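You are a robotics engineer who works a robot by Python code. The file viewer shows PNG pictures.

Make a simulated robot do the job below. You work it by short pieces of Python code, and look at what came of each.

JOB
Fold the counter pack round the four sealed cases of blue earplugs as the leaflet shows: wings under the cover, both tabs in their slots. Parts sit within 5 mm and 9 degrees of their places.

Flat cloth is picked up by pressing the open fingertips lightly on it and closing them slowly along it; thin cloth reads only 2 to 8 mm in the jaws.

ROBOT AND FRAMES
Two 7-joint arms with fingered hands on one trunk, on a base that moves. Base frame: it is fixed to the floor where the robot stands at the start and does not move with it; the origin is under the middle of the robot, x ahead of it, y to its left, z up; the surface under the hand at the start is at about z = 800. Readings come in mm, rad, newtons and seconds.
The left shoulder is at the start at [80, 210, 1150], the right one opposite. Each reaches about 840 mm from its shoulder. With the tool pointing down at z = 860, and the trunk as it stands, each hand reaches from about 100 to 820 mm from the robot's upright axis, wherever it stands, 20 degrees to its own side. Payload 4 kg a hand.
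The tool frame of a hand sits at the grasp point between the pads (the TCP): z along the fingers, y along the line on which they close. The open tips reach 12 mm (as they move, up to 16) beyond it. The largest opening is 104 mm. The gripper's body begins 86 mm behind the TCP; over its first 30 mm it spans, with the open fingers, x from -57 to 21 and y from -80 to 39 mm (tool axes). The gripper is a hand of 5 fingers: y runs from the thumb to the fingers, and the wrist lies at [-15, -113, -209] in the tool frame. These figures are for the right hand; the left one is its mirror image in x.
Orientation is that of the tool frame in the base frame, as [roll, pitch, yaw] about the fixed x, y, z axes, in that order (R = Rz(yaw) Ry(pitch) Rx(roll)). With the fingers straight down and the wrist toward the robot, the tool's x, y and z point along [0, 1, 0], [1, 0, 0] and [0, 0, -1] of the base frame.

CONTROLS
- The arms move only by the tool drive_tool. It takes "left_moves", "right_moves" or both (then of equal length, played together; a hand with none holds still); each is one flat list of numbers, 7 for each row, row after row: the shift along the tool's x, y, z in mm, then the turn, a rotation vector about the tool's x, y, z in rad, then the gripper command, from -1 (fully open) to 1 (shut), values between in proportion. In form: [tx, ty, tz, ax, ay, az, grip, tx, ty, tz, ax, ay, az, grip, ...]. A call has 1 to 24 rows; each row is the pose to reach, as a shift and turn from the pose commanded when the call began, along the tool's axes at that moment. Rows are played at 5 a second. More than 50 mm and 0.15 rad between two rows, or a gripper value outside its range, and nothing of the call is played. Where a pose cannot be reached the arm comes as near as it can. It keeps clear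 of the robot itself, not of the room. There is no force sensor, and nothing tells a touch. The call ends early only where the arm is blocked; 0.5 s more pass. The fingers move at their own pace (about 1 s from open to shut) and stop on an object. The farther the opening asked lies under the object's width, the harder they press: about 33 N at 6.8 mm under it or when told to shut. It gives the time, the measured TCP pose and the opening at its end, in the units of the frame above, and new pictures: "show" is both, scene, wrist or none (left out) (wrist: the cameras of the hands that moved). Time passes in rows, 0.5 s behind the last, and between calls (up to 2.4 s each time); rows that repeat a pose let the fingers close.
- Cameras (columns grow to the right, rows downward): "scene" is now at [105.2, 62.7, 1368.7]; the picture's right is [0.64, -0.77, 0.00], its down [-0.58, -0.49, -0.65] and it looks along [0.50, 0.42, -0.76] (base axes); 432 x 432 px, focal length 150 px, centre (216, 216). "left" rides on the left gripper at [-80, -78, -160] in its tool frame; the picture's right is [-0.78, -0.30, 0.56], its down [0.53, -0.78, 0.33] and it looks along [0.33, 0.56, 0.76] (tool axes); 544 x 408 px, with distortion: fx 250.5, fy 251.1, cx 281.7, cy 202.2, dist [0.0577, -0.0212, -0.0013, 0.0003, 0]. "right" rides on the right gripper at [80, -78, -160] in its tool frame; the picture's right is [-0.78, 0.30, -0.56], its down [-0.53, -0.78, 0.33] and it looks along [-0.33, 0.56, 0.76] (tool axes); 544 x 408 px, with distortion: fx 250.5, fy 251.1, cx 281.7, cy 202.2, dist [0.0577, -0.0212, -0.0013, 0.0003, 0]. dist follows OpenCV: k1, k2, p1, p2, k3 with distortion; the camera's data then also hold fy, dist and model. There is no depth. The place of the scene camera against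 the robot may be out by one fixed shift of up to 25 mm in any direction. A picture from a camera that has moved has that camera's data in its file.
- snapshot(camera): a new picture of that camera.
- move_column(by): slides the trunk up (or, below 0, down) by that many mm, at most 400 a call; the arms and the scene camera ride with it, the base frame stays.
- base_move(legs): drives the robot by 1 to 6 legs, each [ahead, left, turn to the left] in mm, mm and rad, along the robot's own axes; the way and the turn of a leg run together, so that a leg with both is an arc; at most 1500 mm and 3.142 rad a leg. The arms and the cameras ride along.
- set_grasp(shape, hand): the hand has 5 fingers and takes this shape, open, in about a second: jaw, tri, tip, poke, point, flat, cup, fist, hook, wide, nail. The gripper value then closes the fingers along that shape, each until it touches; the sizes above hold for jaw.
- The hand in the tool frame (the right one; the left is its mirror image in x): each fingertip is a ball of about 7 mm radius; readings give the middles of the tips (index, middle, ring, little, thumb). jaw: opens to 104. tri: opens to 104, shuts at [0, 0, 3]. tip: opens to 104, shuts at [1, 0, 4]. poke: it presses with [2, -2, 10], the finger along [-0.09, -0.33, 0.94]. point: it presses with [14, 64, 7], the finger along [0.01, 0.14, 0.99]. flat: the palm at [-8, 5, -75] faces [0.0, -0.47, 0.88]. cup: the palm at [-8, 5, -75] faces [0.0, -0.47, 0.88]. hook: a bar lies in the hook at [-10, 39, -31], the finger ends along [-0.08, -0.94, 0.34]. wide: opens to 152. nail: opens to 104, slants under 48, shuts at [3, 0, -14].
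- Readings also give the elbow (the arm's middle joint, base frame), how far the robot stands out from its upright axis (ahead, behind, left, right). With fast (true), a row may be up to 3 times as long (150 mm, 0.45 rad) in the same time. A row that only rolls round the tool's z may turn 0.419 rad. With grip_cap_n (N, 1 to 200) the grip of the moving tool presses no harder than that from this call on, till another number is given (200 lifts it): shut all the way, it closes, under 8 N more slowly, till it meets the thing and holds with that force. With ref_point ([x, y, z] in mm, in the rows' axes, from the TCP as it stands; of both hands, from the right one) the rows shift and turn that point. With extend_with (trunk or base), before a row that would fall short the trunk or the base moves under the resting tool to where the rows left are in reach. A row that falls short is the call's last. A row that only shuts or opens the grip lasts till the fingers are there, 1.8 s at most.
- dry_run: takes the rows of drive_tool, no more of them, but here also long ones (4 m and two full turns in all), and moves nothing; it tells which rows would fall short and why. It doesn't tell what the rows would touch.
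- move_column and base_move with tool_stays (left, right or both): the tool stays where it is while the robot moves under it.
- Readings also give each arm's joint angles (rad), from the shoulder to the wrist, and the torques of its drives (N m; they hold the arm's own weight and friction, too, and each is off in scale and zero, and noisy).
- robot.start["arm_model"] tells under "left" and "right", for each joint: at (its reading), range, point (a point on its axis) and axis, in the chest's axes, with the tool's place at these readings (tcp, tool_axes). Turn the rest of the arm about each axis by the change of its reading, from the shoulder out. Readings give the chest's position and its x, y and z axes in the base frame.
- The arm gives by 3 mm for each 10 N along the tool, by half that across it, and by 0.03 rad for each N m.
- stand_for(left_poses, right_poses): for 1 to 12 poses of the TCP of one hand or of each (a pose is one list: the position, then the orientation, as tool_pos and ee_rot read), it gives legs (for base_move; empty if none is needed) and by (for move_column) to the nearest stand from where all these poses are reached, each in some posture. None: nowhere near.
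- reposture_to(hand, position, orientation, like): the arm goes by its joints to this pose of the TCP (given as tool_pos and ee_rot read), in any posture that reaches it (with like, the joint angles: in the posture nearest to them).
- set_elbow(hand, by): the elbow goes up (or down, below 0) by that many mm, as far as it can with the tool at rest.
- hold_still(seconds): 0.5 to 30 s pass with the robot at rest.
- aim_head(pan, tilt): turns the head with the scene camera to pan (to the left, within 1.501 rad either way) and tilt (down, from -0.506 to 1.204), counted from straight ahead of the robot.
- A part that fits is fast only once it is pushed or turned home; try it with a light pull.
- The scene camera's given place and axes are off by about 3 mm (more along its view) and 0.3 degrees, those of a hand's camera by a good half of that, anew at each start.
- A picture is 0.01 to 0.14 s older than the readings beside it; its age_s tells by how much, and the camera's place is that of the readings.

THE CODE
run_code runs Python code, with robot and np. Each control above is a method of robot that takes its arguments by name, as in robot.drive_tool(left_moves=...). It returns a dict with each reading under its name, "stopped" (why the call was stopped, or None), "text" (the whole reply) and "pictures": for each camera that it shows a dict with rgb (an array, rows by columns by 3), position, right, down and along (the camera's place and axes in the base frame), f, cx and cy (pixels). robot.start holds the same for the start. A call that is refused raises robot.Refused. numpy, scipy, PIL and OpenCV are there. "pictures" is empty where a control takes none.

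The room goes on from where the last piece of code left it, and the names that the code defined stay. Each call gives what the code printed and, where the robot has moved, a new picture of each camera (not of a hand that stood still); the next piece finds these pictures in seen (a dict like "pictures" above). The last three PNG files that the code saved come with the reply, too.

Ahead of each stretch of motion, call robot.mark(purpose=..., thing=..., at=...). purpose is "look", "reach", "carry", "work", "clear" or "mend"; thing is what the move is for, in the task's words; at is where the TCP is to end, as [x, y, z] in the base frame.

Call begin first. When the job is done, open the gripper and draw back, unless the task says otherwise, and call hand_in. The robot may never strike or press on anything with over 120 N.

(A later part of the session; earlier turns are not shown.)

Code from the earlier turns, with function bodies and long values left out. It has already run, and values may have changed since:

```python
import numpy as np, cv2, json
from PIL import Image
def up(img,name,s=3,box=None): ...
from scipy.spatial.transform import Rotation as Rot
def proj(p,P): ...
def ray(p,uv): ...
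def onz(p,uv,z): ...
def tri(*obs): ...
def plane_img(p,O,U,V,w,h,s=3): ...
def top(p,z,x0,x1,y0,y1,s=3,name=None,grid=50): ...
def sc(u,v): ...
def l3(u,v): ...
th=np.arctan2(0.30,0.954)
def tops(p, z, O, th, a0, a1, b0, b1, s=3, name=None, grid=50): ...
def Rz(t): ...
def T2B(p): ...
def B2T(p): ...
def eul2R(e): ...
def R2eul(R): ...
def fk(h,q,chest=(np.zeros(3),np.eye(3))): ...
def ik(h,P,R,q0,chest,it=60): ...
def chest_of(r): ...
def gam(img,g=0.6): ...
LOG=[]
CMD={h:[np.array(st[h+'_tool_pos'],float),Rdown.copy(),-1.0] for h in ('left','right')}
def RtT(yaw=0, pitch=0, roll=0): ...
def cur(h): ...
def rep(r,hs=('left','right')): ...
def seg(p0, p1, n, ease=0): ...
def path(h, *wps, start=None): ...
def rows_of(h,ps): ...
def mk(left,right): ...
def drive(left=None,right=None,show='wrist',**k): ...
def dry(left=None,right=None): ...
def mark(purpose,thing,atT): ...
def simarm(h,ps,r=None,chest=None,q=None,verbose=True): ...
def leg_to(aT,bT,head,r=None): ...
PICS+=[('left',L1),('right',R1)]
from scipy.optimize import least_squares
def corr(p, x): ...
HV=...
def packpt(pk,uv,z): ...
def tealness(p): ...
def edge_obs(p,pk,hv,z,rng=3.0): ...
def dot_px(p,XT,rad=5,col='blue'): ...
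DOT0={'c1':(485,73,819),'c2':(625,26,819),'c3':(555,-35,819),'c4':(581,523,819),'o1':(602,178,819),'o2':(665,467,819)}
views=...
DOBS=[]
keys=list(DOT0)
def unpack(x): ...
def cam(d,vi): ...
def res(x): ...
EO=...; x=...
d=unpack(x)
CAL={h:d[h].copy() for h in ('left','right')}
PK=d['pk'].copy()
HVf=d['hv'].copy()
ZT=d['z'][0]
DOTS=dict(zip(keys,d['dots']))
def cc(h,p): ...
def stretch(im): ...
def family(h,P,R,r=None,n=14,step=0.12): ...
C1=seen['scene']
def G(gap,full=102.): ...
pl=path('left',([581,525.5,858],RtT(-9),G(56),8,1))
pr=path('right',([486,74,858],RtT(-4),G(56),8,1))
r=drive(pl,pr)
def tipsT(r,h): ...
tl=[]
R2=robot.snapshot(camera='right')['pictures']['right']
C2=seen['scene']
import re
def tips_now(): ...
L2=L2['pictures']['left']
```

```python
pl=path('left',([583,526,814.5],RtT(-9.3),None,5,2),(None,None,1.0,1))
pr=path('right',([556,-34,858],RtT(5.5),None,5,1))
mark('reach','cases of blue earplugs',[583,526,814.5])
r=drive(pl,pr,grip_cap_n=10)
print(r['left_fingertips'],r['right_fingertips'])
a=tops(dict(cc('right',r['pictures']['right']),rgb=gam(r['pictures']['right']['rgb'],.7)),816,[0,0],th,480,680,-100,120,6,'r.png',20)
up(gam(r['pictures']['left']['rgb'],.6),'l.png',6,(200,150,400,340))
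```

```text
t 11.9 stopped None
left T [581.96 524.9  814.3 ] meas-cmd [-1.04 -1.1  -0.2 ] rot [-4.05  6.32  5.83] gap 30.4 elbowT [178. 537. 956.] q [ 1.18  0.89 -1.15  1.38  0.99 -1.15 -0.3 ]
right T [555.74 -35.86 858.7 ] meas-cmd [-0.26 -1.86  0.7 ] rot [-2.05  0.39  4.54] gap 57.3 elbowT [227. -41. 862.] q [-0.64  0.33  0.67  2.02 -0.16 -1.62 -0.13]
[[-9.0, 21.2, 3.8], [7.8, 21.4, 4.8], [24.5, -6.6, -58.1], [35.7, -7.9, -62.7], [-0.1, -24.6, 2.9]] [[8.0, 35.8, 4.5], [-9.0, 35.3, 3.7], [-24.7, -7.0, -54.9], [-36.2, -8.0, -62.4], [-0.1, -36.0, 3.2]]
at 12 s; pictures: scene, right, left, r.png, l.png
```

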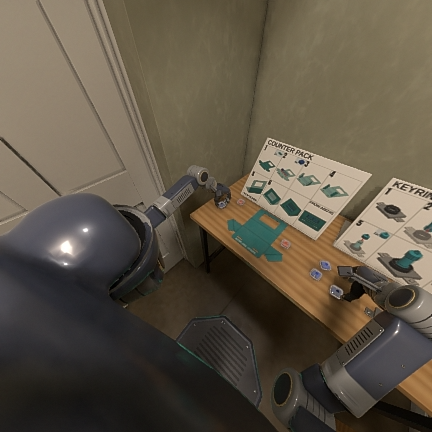

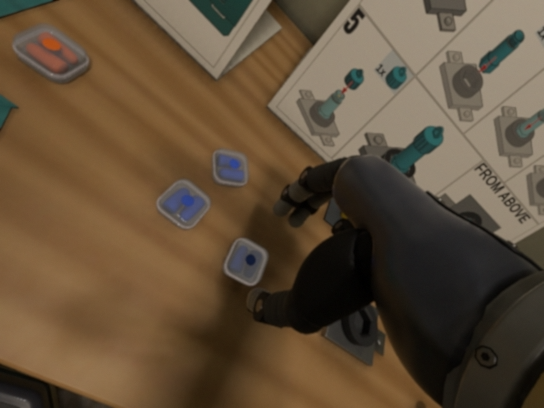

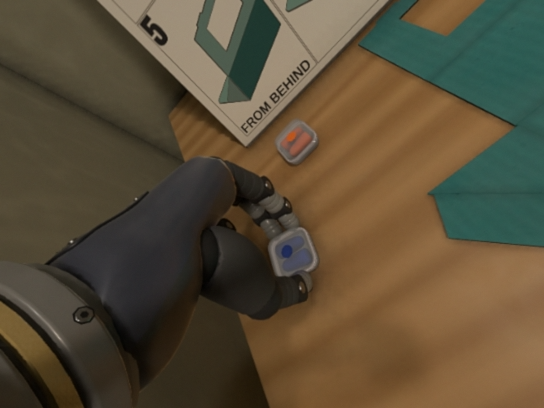

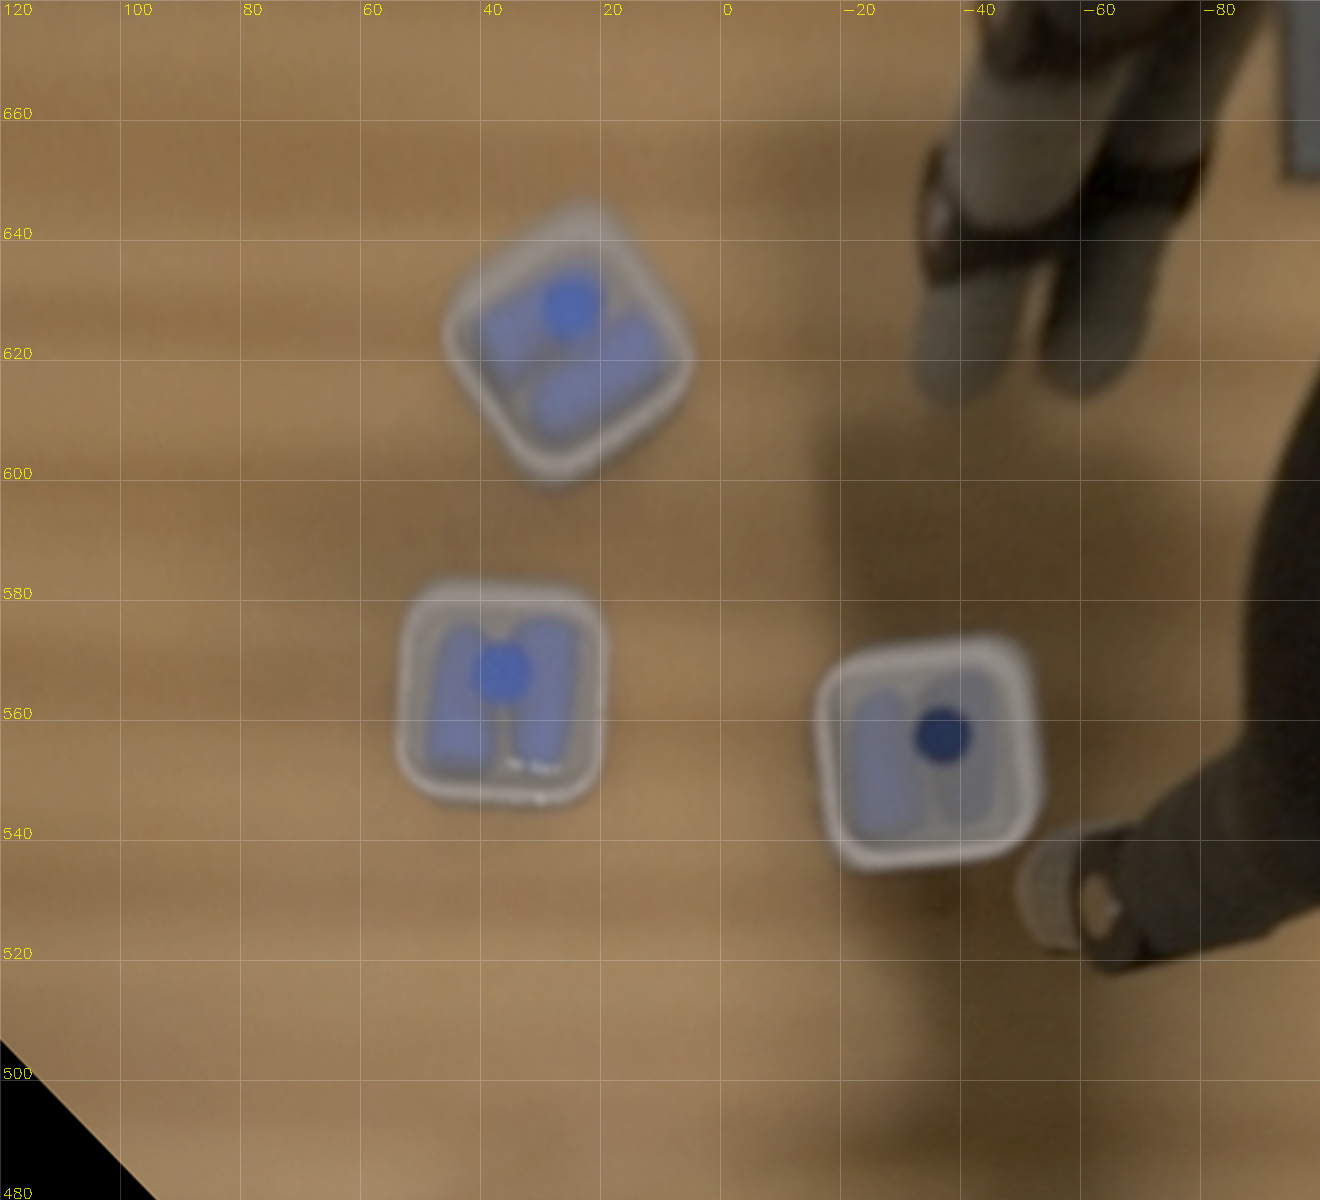

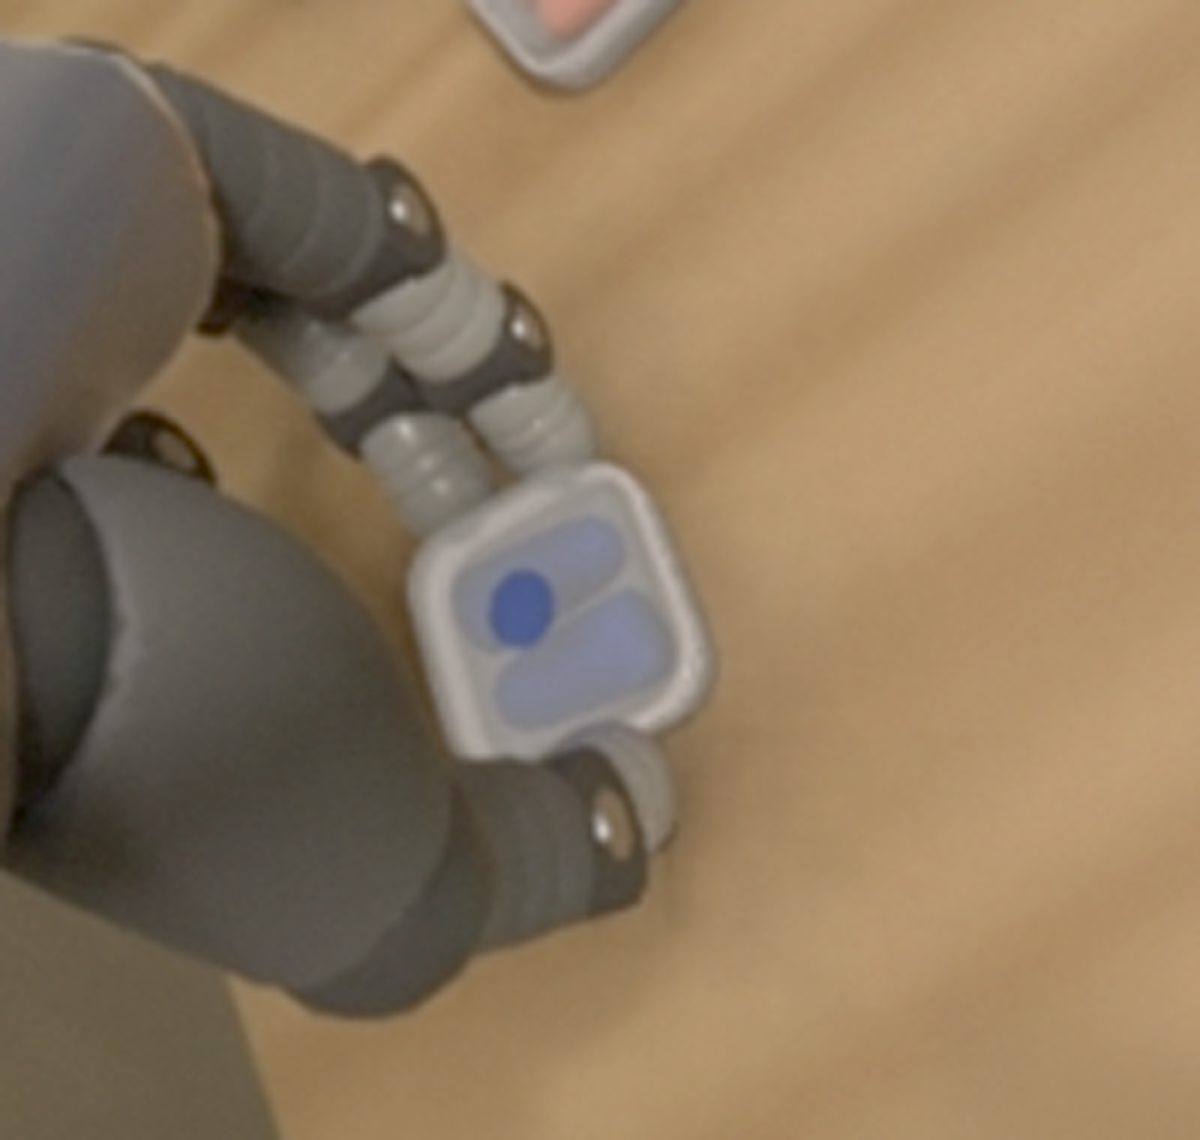

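```python
r3=r;L3=r['pictures']['left'];R3=r['pictures']['right']
DOT0['c1b']=(566,36.5,819)
views+=[('left',L2,'c4 o2'),('right',R2,'o1'),('left',L3,'o2'),('right',R3,'c1b c2 c3 o1')]
def run_ba():
    global keys,DOBS,EO,x,d,CAL,PK,HVf,ZT,DOTS,HC
    keys=list(DOT0);DOBS=[]
    for vi,(h,p,ks) in enumerate(views):
        for k in ks.split():
            X=[*DOTS[k],ZT+16.2] if k in DOTS else DOT0[k]
            dist=np.linalg.norm(T2B(X)-p['position']);u=dot_px(cc(h,p),X,5*250/dist,'blue' if k[0]=='c' else 'or')
            if u is not None: DOBS.append((vi,k,u))
    x=np.r_[CAL['left'],CAL['right'],PK,ZT,1.0,16.2,(HVf-HV).ravel(),np.array([DOTS[k] if k in DOTS else DOT0[k][:2] for k in keys]).ravel(),np.zeros(6*len(views))]
    for it in range(2):
        d=unpack(x);EO=[edge_obs(cam(d,vi),d['pk'],d['hv'],d['z'][0]+.6,3.5) for vi in range(len(views))]
        s=least_squares(res,x,loss='soft_l1');x=s.x
    d=unpack(x);cov=np.linalg.inv(s.jac.T@s.jac);sd=unpack(np.sqrt(np.diag(cov)))
    print([len(e) for e in EO],np.sqrt(np.mean(s.fun**2)))
    for k in ('left','right','pk','z','t','hc'): print(k,d[k],sd[k])
    print('yaw',d['pk'][2]*57.3);print(dict(zip(keys,d['dots'])));print(d['pv'])
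    CAL={h:d[h].copy() for h in ('left','right')};PK=d['pk'].copy();HVf=d['hv'].copy();ZT=d['z'][0];DOTS=dict(zip(keys,d['dots']));HC=d['hc'][0]
run_ba()
p=cc('left',L3);u=dot_px(p,[582,526,ZT+HC],6.5);X=B2T(onz(p,u,ZT+HC));print('held dot',X,'in cmd frame',cur('left')[1].T@(X-cur('left')[0]))
Image.fromarray(gam(tops(p,ZT+HC-4,T2B(X),th+np.radians(-9.3),-30,30,-30,30,12,grid=5),.7)).save('s.png')
```

```text
[260, 153, 236, 0, 0, 132, 107, 109, 87, 7] 0.27856671303592523
left [-0.68 -0.8  -0.21  1.55 -3.16  2.51] [1.17 1.03 1.46 1.16 1.41 1.5 ]
right [-0.47 -1.    2.55  0.19  3.45 -0.2 ] [1.12 1.07 1.57 1.47 2.06 1.34]
pk [558.15 293.7    0.  ] [1.2  1.03 0.  ]
z [802.12] [1.67]
t [1.01] [0.22]
hc [16.42] [0.3]
yaw 0.1501355412774216
{'c1': array([486.84,  73.12]), 'c2': array([626.92,  25.65]), 'c3': array([556.77, -35.33]), 'c4': array([582.93, 524.77]), 'o1': array([604.62, 177.67]), 'o2': array([667.89, 468.94]), 'c1b': array([567.16,  36.66])}
[[-0.52 -0.61  1.02  0.38 -0.74 -0.63]
 [-0.09  0.36 -0.12 -0.4   0.12  0.64]
 [-0.03 -0.02 -0.07  0.19  0.12  0.17]
 [ 0.4   0.11  0.15 -0.08  0.43 -0.08]
 [ 0.08  0.1   0.13 -0.13  0.15 -0.04]
 [ 0.45 -0.16 -0.26  0.29  0.19  0.47]
 [ 0.92 -0.53  0.17 -0.11  0.14 -0.08]
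 [-0.89  0.22  0.03 -0.17 -0.42 -0.64]
 [ 0.02  0.71 -0.72  0.02  0.02  0.01]
 [-0.55 -0.47 -0.01  0.11 -0.23  0.2 ]]
held dot [581.58 525.13 818.54] in cmd frame [-1.09 -1.26 -4.04]
at 12 s; pictures: s.png
```

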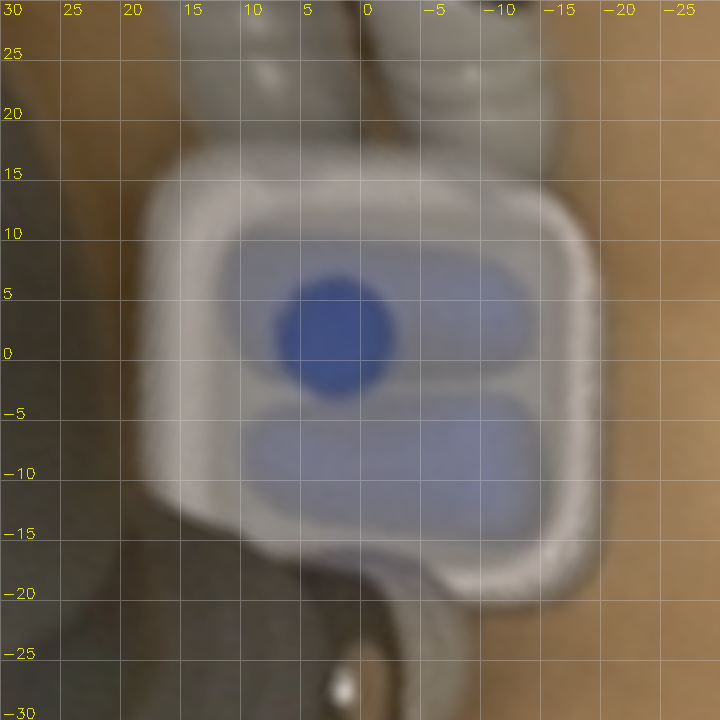

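```python
def slotT(i,z=0): return B2T(packpt(PK,[-20.3,(1.5-i)*36.5],z)[0])
s0=slotT(0);print(s0)
tgt=np.array([s0[0]+1.3,s0[1]+1.1,824])
pl=path('left',([580,518,842],RtT(-8),None,2,3),([543,362,842],RtT(-0.5),None,5),(tgt,RtT(0),None,2,2))
pr=path('right',([557.2,-33.6,814.3],RtT(5.3),None,4,2),(None,None,1.0,1),(None,None,None,4))
mark('carry','case of blue earplugs',tgt)
r=drive(pl,pr,grip_cap_n=10)
print(r['left_fingertips'],r['right_fingertips'])
def fit_pack(p,pk=None,z=None,edges=None,verbose=True):
    pk=np.array(PK if pk is None else pk);z=ZT if z is None else z
    for it in range(3):
        E=edge_obs(p,pk,HVf,z+.6,4 if it<2 else 3)
        if edges is not None and len(E): E=E[[ (int(e[0]),int(e[2])) in edges for e in E]]
        i,j=E[:,0].astype(int),E[:,1].astype(int);X=HVf[i]+(HVf[j]-HVf[i])*E[:,3:4];X[:,1]*=E[:,2]
        f=lambda k:np.r_[((proj(p,packpt(k,X,z+1.0*(1-E[:,8])))-E[:,4:6])*E[:,6:8]).sum(1)/.4,(k-pk)/[5,5,.05]]
        s=least_squares(f,pk,loss='soft_l1');pk=s.x
    if verbose: print('pack',pk[:2],'yaw',round(pk[2]*57.3,2),'n',len(E),'rms',round(np.sqrt(np.mean(s.fun**2))*.4,2))
    return pk
def toolpt(h,XT): return cur(h)[1].T@(np.asarray(XT)-cur(h)[0])
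def held(h,p,dz):
    p=cc(h,p);P=cur(h)[0];u=dot_px(p,[P[0],P[1],P[2]+dz],6.5);X=B2T(onz(p,u,P[2]+dz));print(h,'held dot',X,'in cmd frame',toolpt(h,X));return X
p=cc('left',r['pictures']['left']);pk=fit_pack(p);X=held('left',r['pictures']['left'],4.04);print('rel',X[:2]-pk[:2])
Xr=held('right',r['pictures']['right'],ZT+HC-814.3)
Image.fromarray(np.hstack([gam(tops(p,X[2]-4,T2B(X),th,-30,30,-30,30,12,grid=5),.7),gam(tops(cc('right',r['pictures']['right']),Xr[2]-4,T2B(Xr),th+np.radians(5.3),-30,30,-30,30,12,grid=5),.7)])).save('s.png')
```

```text
[537.7 348.4   0. ]
t 15.0 stopped None
left T [538.73 348.75 822.5 ] meas-cmd [-0.27 -0.75 -1.5 ] rot [-5.    0.59  0.53] gap 29.0 elbowT [179. 492. 912.] q [ 1.1   0.67 -1.39  1.89  0.46 -1.34  0.41]
right T [556.85 -34.64 814.3 ] meas-cmd [-0.35 -1.04  0.  ] rot [-2.14  1.39  8.03] gap 29.3 elbowT [198. -66. 854.] q [-0.67  0.2   0.68  1.96 -0.11 -1.47 -0.07]
[[-8.9, 20.3, 3.8], [8.7, 20.9, 3.4], [24.8, -4.8, -66.6], [36.4, -5.7, -71.2], [-0.1, -24.6, 2.9]] [[7.9, 21.4, 3.6], [-9.4, 20.8, 3.9], [-25.2, -6.9, -62.6], [-35.6, -7.8, -68.4], [-0.9, -23.8, 2.8]]
pack [557.39 295.07] yaw 0.06 n 186 rms 0.38
left held dot [536.08 348.61 828.04] in cmd frame [-0.89 -2.92 -4.04]
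rel [-21.31  53.54]
right held dot [557.46 -35.09 818.54] in cmd frame [-1.51  0.12 -4.24]
at 15 s; pictures: scene, right, left, s.png
```

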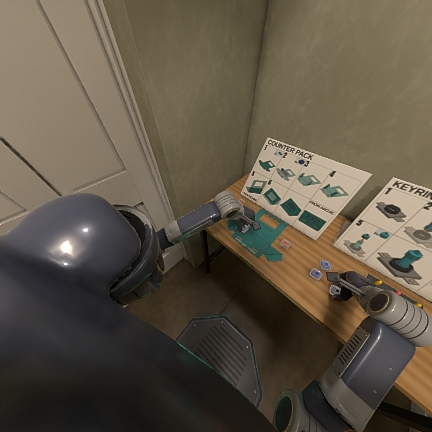

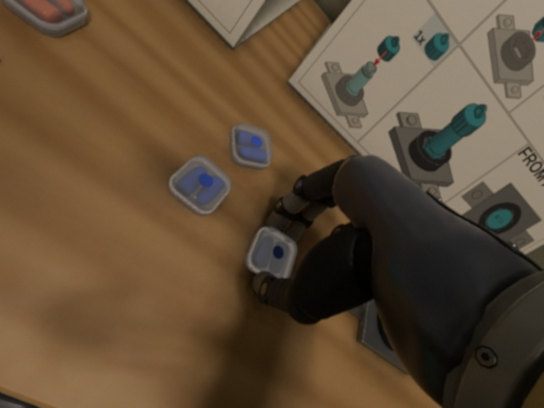

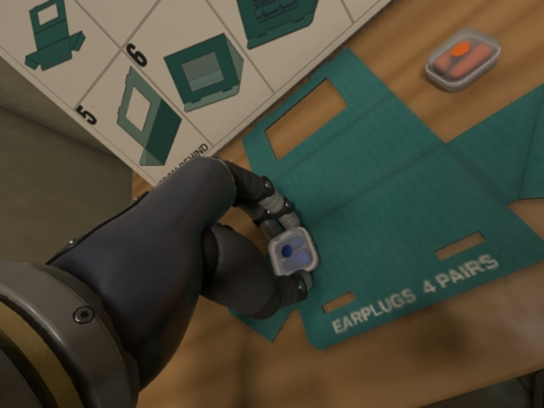

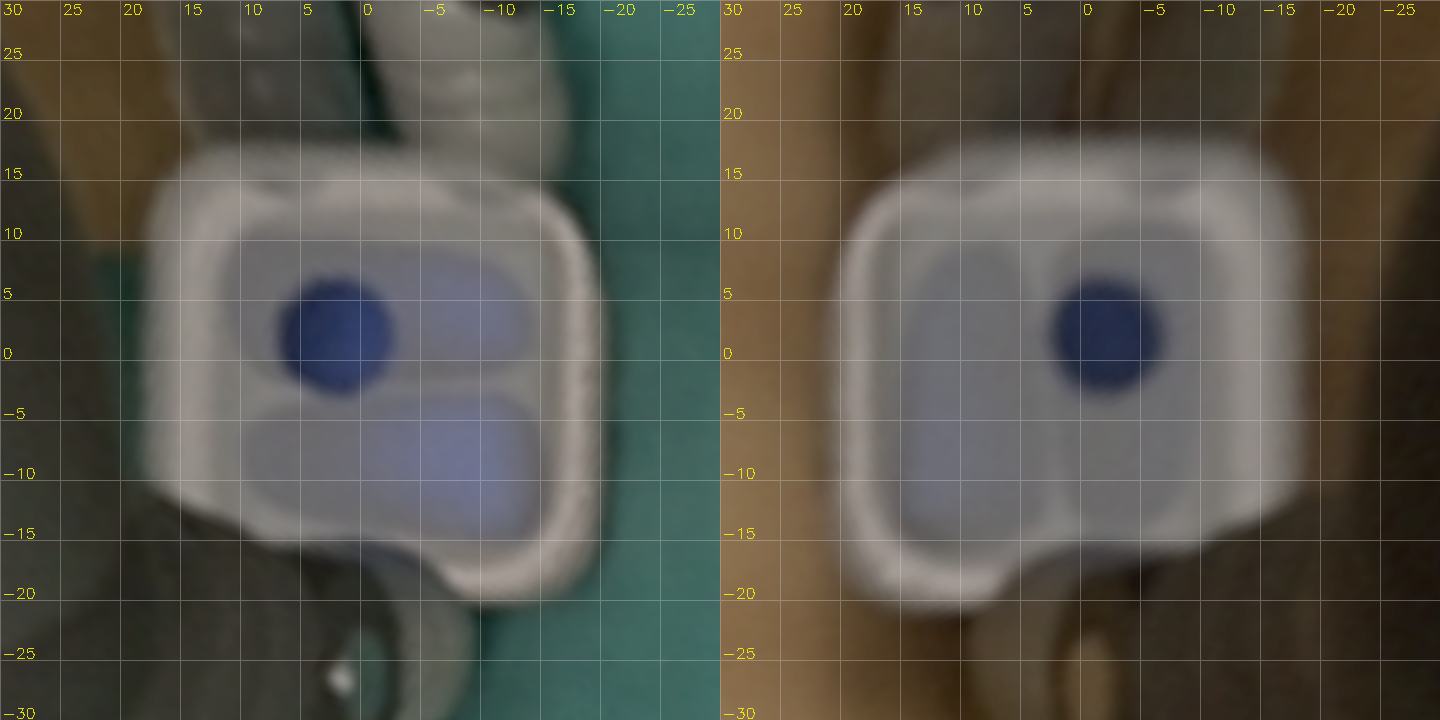

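```python
P=cur('left')[0]+[0.6,0.7,0]
mark('carry','case of blue earplugs',[P[0],P[1],815.3])
r=drive(path('left',([P[0],P[1],815.3],None,None,2,2),(None,None,G(54),1)),None,show='none')
s1=slotT(1);tgt=np.array([s1[0]+0.3,s1[1]+1.3,824])
pl=path('left',([P[0],P[1]+2,845],None,None,2,3),([495,465,865],RtT(-45),None,8,2))
pr=path('right',([556,-28,845],RtT(5),None,2,3),([540,296,843],RtT(0.3),None,8),(tgt,RtT(0),None,2,2))
o=simarm('left',pl[-1:]);o=simarm('right',pr[-1:])
mark('carry','case of blue earplugs',tgt)
r=drive(pl,pr)
p=cc('right',r['pictures']['right']);pk=fit_pack(p);X=held('right',r['pictures']['right'],4.24);print('rel',X[:2]-pk[:2])
def dots_on_pack(p,pk,idx):
    o={}
    for i in idx:
        S=slotT(i,ZT+1+HC);dist=np.linalg.norm(T2B(S)-p['position']);u=dot_px(p,S,5*250/dist)
        if u is None: continue
        X=B2T(onz(p,u,S[2]));o[i]=Rz(-pk[2])[:2,:2]@(X[:2]-pk[:2]);print('case',i,o[i],'want',[-20.3,(1.5-i)*36.5])
    return o
dots_on_pack(p,pk,[0])
a=tops(dict(p,rgb=gam(p['rgb'],.7)),ZT+HC-2,[0,0],th,470,600,220,400,8,'s.png',10)
```

```text
t 16.9 stopped None
left T [538.69 351.28 816.4 ] meas-cmd [-0.91  1.08  1.1 ] rot [-5.    0.59  0.53] gap 55.8 elbowT [174. 488. 910.] q [ 1.11  0.66 -1.4   1.88  0.44 -1.32  0.4 ]
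left 0 q [ 1.36  1.01 -1.27  1.59  1.46 -1.39 -0.8 ] err 0.0 elb [138. 561. 985.] wr [ 425.  556. 1074.]
right 0 q [-1.09  0.8   0.33  1.1  -0.74 -1.44  0.84] err 0.0 elb [242.  84. 928.] wr [ 425.  298. 1033.]
Traceback (most recent call last):
  File "code21", line 10, in <module>
    r=drive(pl,pr)
  File "code7", line 48, in drive
    r=robot.drive_tool(**mk(left,right),show=show,**k)
Refused: row 3 steps farther than a row can; nothing moved
at 17 s; pictures: scene, left
```

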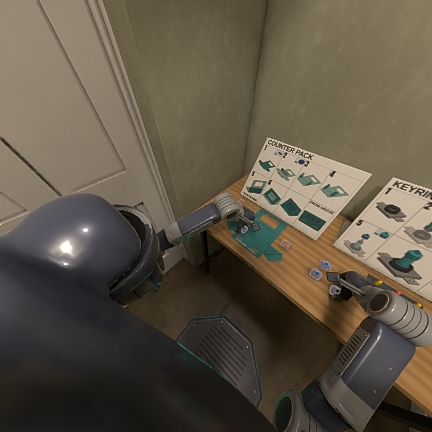

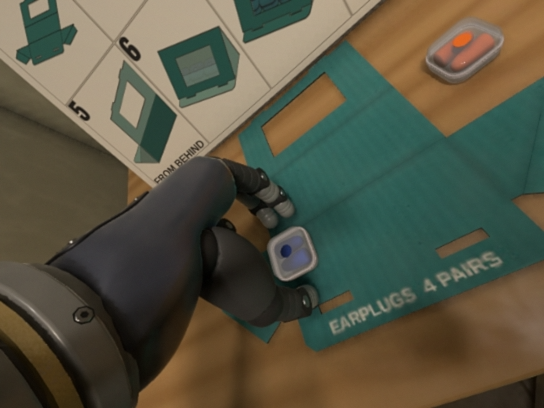

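```python
def chk(h,ps):
    q=[cur(h)]+list(ps)
    d=max(np.linalg.norm(a[0]-b[0]) for a,b in zip(q,q[1:]));w=max(Rot.from_matrix(a[1].T@b[1]).magnitude() for a,b in zip(q,q[1:]))
    print(h,len(ps),'rows, max step %.1f mm %.3f rad'%(d,w));assert d<=50 and w<=0.15 and len(ps)<=24
def dots_on_pack(p,pk,idx):
    o={}
    for i in idx:
        S=slotT(i,ZT+1+HC);dist=np.linalg.norm(T2B(S)-p['position']);u=dot_px(p,S,5*250/dist)
        if u is None: continue
        X=B2T(onz(p,u,S[2]));o[i]=Rz(-pk[2])[:2,:2]@(X[:2]-pk[:2]);print('case',i,o[i],'want',[-20.3,(1.5-i)*36.5])
    return o
p=cc('left',seen['left']);pk=fit_pack(p);dots_on_pack(p,pk,[0])
pl=path('left',([P[0],P[1]+2,845],None,None,2,3),([495,465,865],RtT(-45),None,7,1))
chk('left',pl);chk('right',pr)
mark('carry','case of blue earplugs',tgt)
r=drive(pl,pr)
p=cc('right',r['pictures']['right']);pk=fit_pack(p);X=held('right',r['pictures']['right'],4.24);print('rel',X[:2]-pk[:2])
dots_on_pack(p,pk,[0])
a=tops(dict(p,rgb=gam(p['rgb'],.7)),ZT+HC-2,[0,0],th,470,600,220,400,8,'s.png',10)
```

```text
pack [559.34 294.78] yaw 0.25 n 182 rms 0.36
case 0 [-19.33  56.66] want [-20.3, 54.75]
left 9 rows, max step 21.9 mm 0.140 rad
right 12 rows, max step 40.6 mm 0.010 rad
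t 19.7 stopped None
left T [494.81 466.45 865.  ] meas-cmd [-0.19  1.45  0.  ] rot [-7.49 -1.84  1.94] gap 56.1 elbowT [140. 556. 971.] q [ 1.35  0.96 -1.22  1.61  1.41 -1.43 -0.8 ]
right T [535.2  313.17 824.6 ] meas-cmd [-2.9  -0.03  0.6 ] rot [-3.01  3.58  6.52] gap 29.2 elbowT [239.  86. 930.] q [-1.11  0.79  0.36  1.13 -0.75 -1.44  0.82]
pack [557.74 294.77] yaw 0.0 n 142 rms 0.53
right held dot [534.58 313.53 828.24] in cmd frame [ 0.33 -3.51 -4.24]
rel [-23.16  18.76]
case 0 [-19.02  55.81] want [-20.3, 54.75]
at 20 s; pictures: scene, right, left, s.png
```

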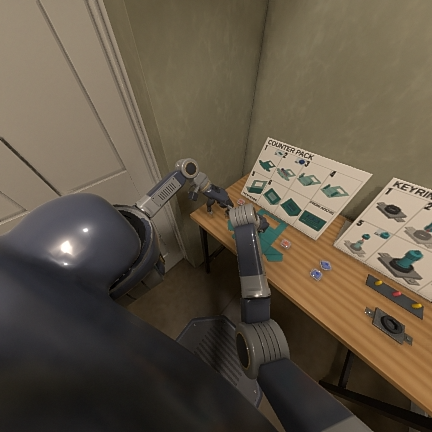

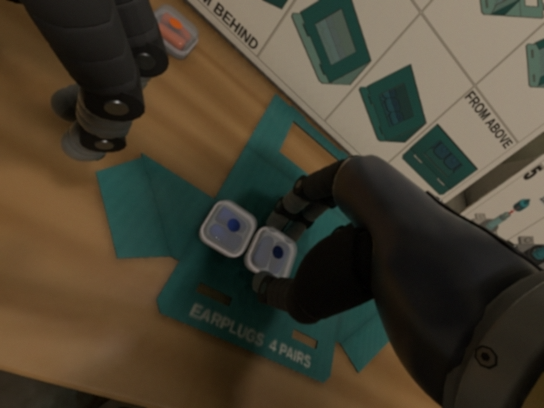

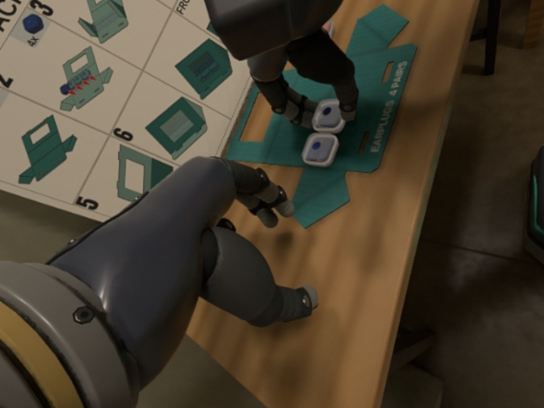

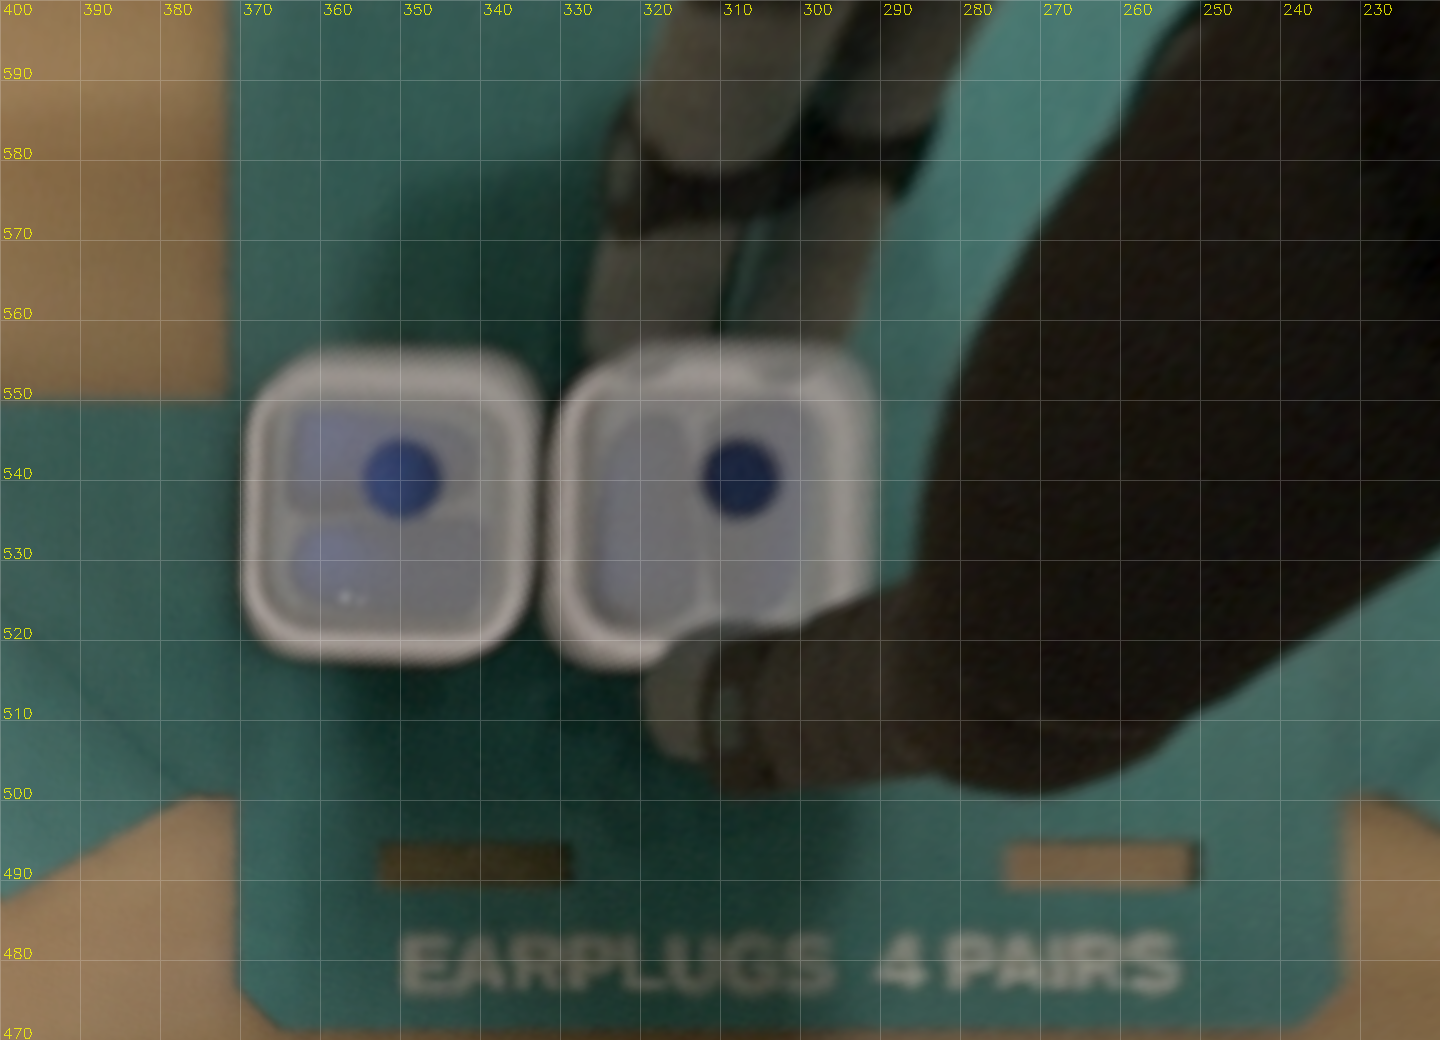

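```python
r5=r
L4=LOG[-3]['pictures']['left'];L5=[p for k,p in PICS if k=='left'][-1];R5=r['pictures']['right']
views+=[('left',L4,'o1'),('left',L5,''),('right',R5,'')]
run_ba()
for h,p in (('left',L5),('right',R5)):
    p=cc(h,p);pk=fit_pack(p);dots_on_pack(p,pk,[0])
dl=cam(d,len(views)-2);dr=cam(d,len(views)-1)
for i,z in ((0,ZT+1+HC),(1,828.3)):
    S=slotT(i,z);X,e=tri((dl,dot_px(dl,S+[-2*i,1,0],4)),(dr,dot_px(dr,S+[-2*i,1,0],6)));print(i,B2T(X)-[PK[0],PK[1],ZT],e)
```

```text
[256, 152, 236, 0, 0, 132, 106, 109, 87, 7, 190, 169, 170] 0.31404739241840257
left [-0.67 -0.8  -0.63  0.67 -1.74  3.05] [0.96 0.74 1.3  0.81 0.93 1.04]
right [-0.26 -0.11  2.74  0.22  1.91  0.09] [0.95 0.8  1.37 1.05 1.23 0.96]
pk [557.47 293.64   0.  ] [0.86 0.62 0.  ]
z [802.18] [1.53]
t [0.64] [0.14]
hc [16.15] [0.22]
yaw 0.12386720152066215
{'c1': array([486.08,  72.99]), 'c2': array([626.11,  25.51]), 'c3': array([555.98, -35.41]), 'c4': array([582.44, 524.9 ]), 'o1': array([603.84, 177.54]), 'o2': array([667.38, 468.92]), 'c1b': array([566.39,  36.52])}
[[-0.58 -0.75  1.06  0.44 -1.01 -0.48]
 [-0.08  0.38 -0.01 -0.32  0.07  0.62]
 [-0.29  0.08  0.06  0.17 -0.21  0.34]
 [ 0.56  0.09  0.18 -0.08  0.55 -0.06]
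 [ 0.11  0.1   0.16 -0.14  0.21 -0.03]
 [ 0.39 -0.29 -0.5   0.18  0.23  0.84]
 [ 0.79 -0.3   0.22 -0.05  0.17  0.09]
 [-1.03  0.11 -0.16 -0.24 -0.39 -0.28]
 [-0.02  1.   -0.68  0.17  0.04  0.23]
 [-0.75 -0.62 -0.2   0.19 -0.38  0.26]
 [ 0.19 -1.01 -0.75  0.06 -0.01 -0.55]
 [ 0.08  0.22  0.06 -0.48  0.57 -0.12]
 [-0.01  0.37  1.65  0.08 -0.09 -0.52]]
pack [557.79 293.31] yaw 0.11 n 172 rms 0.16
case 0 [-19.17  56.1 ] want [-20.3, 54.75]
pack [557.05 294.24] yaw 0.05 n 164 rms 0.4
case 0 [-19.03  55.96] want [-20.3, 54.75]
0 [-19.66  56.27  17.48] [array([ 0.04, -0.02]), array([-0.01, -0.07])]
1 [-23.16  19.15  24.95] [array([ 0.08, -0.08]), array([-0.06, -0.13])]
at 20 s; pictures: none, as the robot has not moved
```

```python
P=cur('right')[0]+[3.0,-0.3,-8.3]
mark('carry','case of blue earplugs',P)
r=drive(None,path('right',(P+[0,0,3],None,None,1),(P,None,None,1),(None,None,G(54),1)),show='wrist')
p=cc('right',r['pictures']['right']);pk=fit_pack(p);dots_on_pack(p,pk,[0,1])
pr=path('right',(P+[0,-3,31],None,None,2,3),([626,26,852],RtT(35),None,9,1));chk('right',pr);simarm('right',pr[-1:])
mark('reach','case of blue earplugs',[626,26,814.3])
r=drive(None,pr)
def locate(h,p,XT):
    p=cc(h,p);z=ZT+HC;dist=np.linalg.norm(T2B([XT[0],XT[1],z])-p['position']);u=dot_px(p,[XT[0],XT[1],z],5*250/dist);X=B2T(onz(p,u,z));print('dot',X);return X
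X=locate('right',r['pictures']['right'],DOTS['c2']);locate('right',r['pictures']['right'],DOTS['c1b'])
Image.fromarray(gam(tops(cc('right',r['pictures']['right']),X[2]-4,T2B(X),th+np.radians(35),-60,40,-50,80,8,grid=10),.7)).save('s.png')
```

```text
t 21.8 stopped None
right T [539.91 311.17 816.7 ] meas-cmd [-1.19 -1.73  1.  ] rot [-3.01  3.58  6.52] gap 55.7 elbowT [238.  80. 924.] q [-1.1   0.79  0.36  1.11 -0.74 -1.42  0.83]
pack [555.82 291.93] yaw 0.01 n 151 rms 0.27
case 0 [-19.11  56.05] want [-20.3, 54.75]
case 1 [-18.23  18.01] want [-20.3, 18.25]
right 11 rows, max step 41.1 mm 0.085 rad
right 0 q [-0.47  0.6   0.59  1.63  0.05 -1.6  -0.62] err 0.0 elb [296. -11. 892.] wr [ 542.  -51. 1061.]
t 24.4 stopped None
right T [626.99  25.7  854.4 ] meas-cmd [ 0.99 -0.3   2.4 ] rot [-3.46  3.18  6.66] gap 55.4 elbowT [296. -11. 895.] q [-0.48  0.6   0.61  1.64  0.04 -1.61 -0.63]
dot [626.34  24.75 818.34]
dot [566.64  35.89 818.34]
at 24 s; pictures: scene, right, s.png
```

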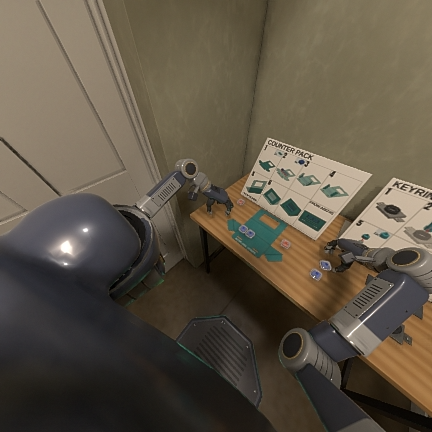

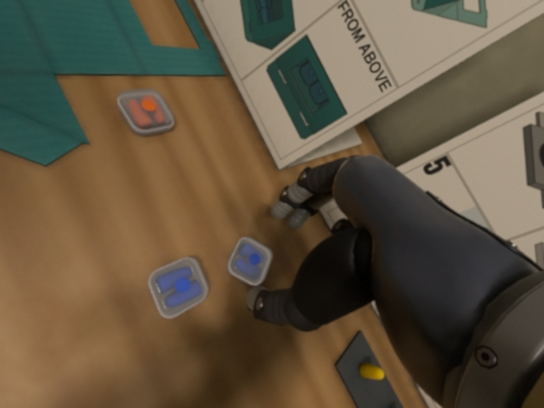

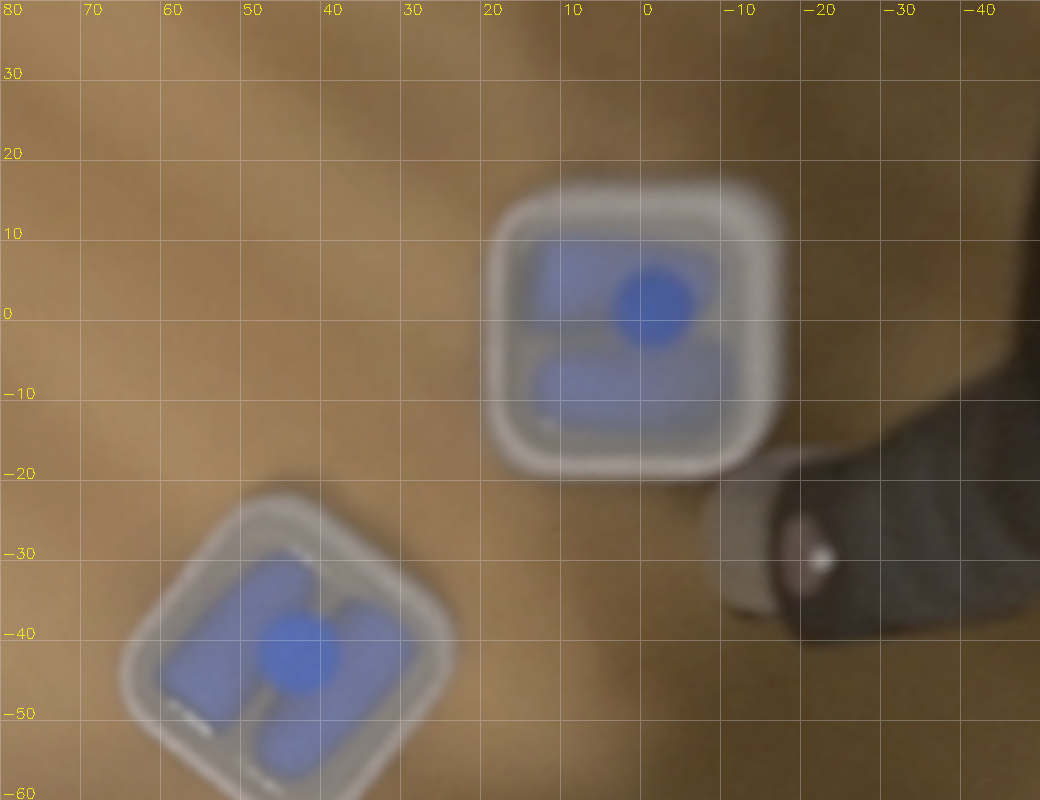

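```python
mark('reach','case of blue earplugs',[626.2,26,814])
r=drive(None,path('right',([626.2,26,814],None,None,3,2),(None,None,1.0,1)),show='none',grip_cap_n=10)
assert 26<r['right_finger_gap']<37
s2=slotT(2);tgt=np.array([s2[0]+1.2,s2[1]+0.3,824])
pr=path('right',([624,30,846],RtT(33),None,2,3),([541,262,843],RtT(0.3),None,7),(tgt,RtT(0),None,2,2));chk('right',pr)
mark('carry','case of blue earplugs',tgt)
r=drive(None,pr)
p=cc('right',r['pictures']['right']);pk=fit_pack(p);X=held('right',r['pictures']['right'],4.0);print('rel',X[:2]-pk[:2]);dots_on_pack(p,pk,[0,1])
L6=robot.snapshot(camera='left')['pictures']['left']
def tri_held(pl_,pr_,S):
    dl=cc('left',pl_);dr=cc('right',pr_);out=[]
    for p in (dl,dr):
        k=fit_pack(p,verbose=False);q=dict(p);q['position']=p['position']+T2B([*(PK[:2]-k[:2]),0]);out.append(q)
    X,e=tri((out[0],dot_px(out[0],S,3.5)),(out[1],dot_px(out[1],S,6)));print('tri rel',B2T(X)-[PK[0],PK[1],ZT],e)
try: tri_held(L6,r['pictures']['right'],X)
except Exception as e: print(e)
a=tops(dict(p,rgb=gam(p['rgb'],.7)),ZT+HC-2,[0,0],th,470,600,220,400,8,'s.png',10)
```

```text
t 27.1 stopped None
right T [627.74  25.78 814.1 ] meas-cmd [ 1.54 -0.22  0.1 ] rot [-4.52  1.22  1.66] gap 30.8 elbowT [278. -20. 881.] q [-0.49  0.52  0.62  1.59  0.08 -1.49 -0.64]
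right 11 rows, max step 35.2 mm 0.082 rad
t 30.1 stopped None
right T [537.96 275.62 823.5 ] meas-cmd [-0.46 -0.03 -0.5 ] rot [-3.01  7.59  2.52] gap 30.0 elbowT [230.  68. 910.] q [-1.11  0.7   0.4   1.28 -0.72 -1.46  0.74]
pack [557.48 293.35] yaw 0.08 n 167 rms 0.5
right held dot [535.78 275.42 828.  ] in cmd frame [-0.23 -2.64 -4.  ]
rel [-21.7  -17.93]
case 0 [-18.91  56.08] want [-20.3, 54.75]
case 1 [-18.06  18.12] want [-20.3, 18.25]
tri rel [-20.04 -19.71  22.34] [array([ 0.01, -0.  ]), array([-0.  , -0.01])]
at 30 s; pictures: scene, right, s.png
```

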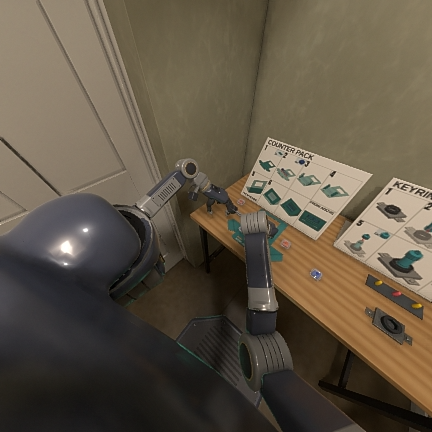

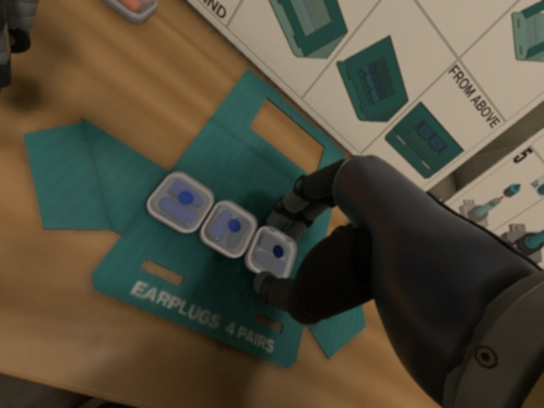

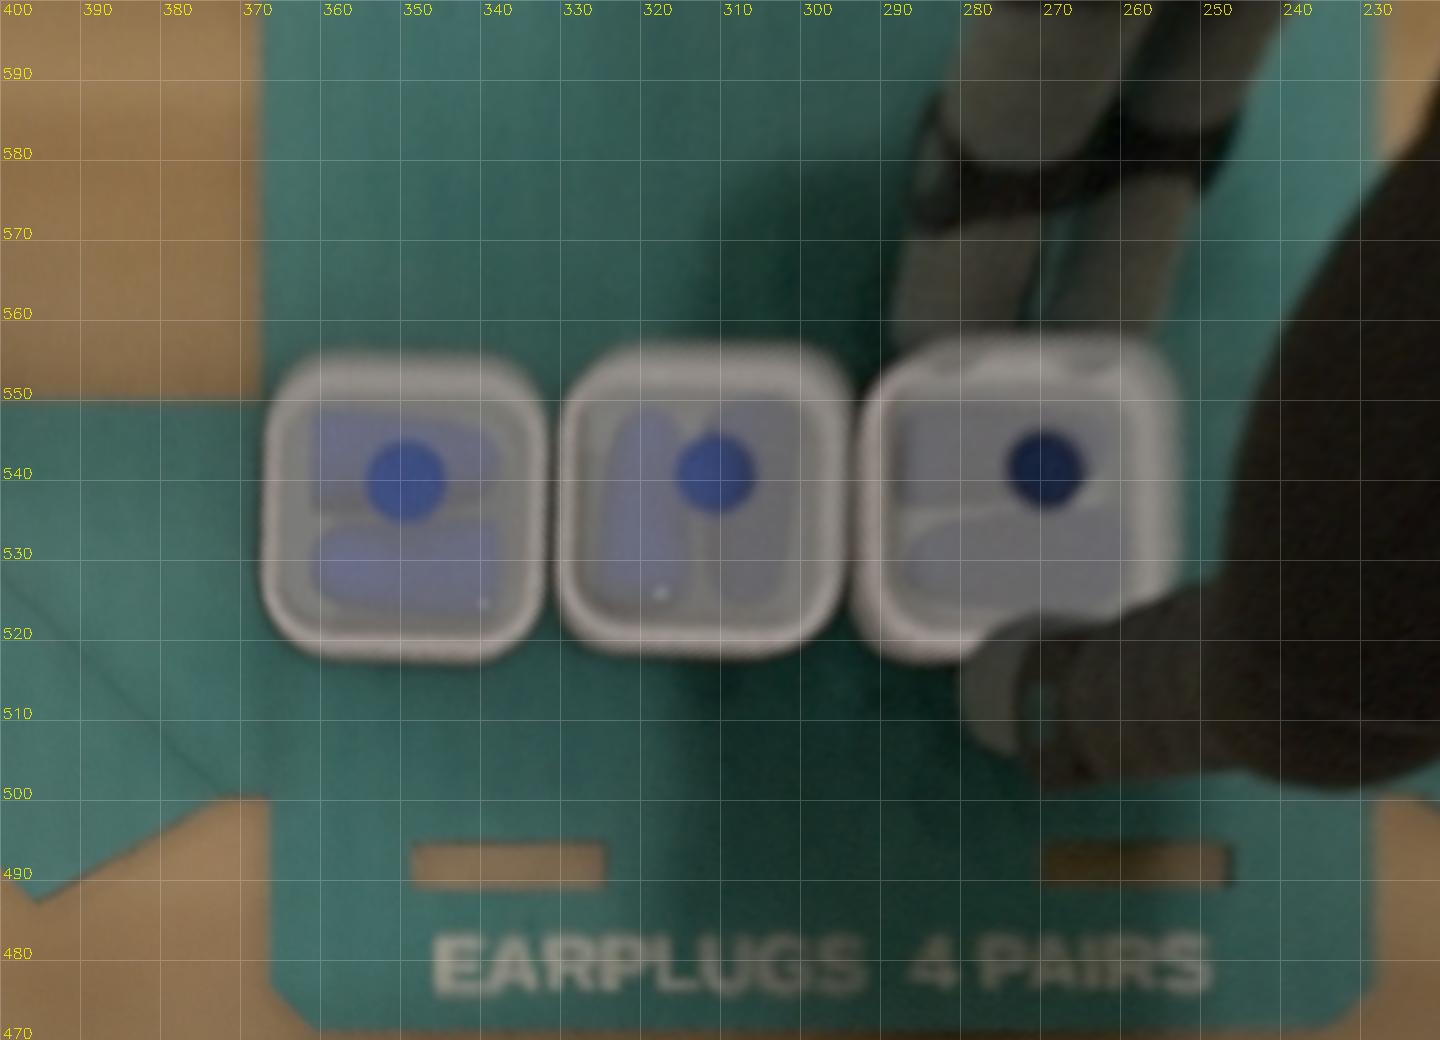

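```python
P=cur('right')[0]+[-0.3,0.3,-8.6]
mark('carry','case of blue earplugs',P)
r=drive(None,path('right',(P+[0,0,3],None,None,1),(P,None,None,1),(None,None,G(54),1)),show='wrist')
p=cc('right',r['pictures']['right']);pk=fit_pack(p);dots_on_pack(p,pk,[0,1,2])
pr=path('right',(P+[0,-3,31],None,None,2,3),([566.6,37,850],RtT(-3),None,7,1));chk('right',pr)
mark('reach','case of blue earplugs',[566.6,37,814.3])
r=drive(None,pr)
X=locate('right',r['pictures']['right'],DOTS['c1b'])
Image.fromarray(gam(tops(cc('right',r['pictures']['right']),X[2]-4,T2B(X),th+np.radians(-3),-40,40,-40,40,8,grid=10),.7)).save('s.png')
```

```text
t 32.2 stopped None
right T [537.84 274.92 815.  ] meas-cmd [-0.27 -1.03 -0.4 ] rot [-3.01  7.59  2.52] gap 55.6 elbowT [228.  66. 908.] q [-1.11  0.69  0.4   1.27 -0.72 -1.45  0.75]
pack [555.9  294.65] yaw 0.13 n 180 rms 0.17
case 0 [-19.33  56.34] want [-20.3, 54.75]
case 1 [-18.6   18.69] want [-20.3, 18.25]
case 2 [-20.46 -18.24] want [-20.3, -18.25]
right 9 rows, max step 42.3 mm 0.009 rad
t 34.4 stopped None
right T [567.6  34.2 850.7] meas-cmd [ 1.  -2.8  0.7] rot [1.13 2.54 6.89] gap 55.5 elbowT [223. -19. 868.] q [-0.83  0.4   0.6   1.89 -0.42 -1.57  0.2 ]
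dot [565.83  35.81 818.34]
at 34 s; pictures: scene, right, s.png
```

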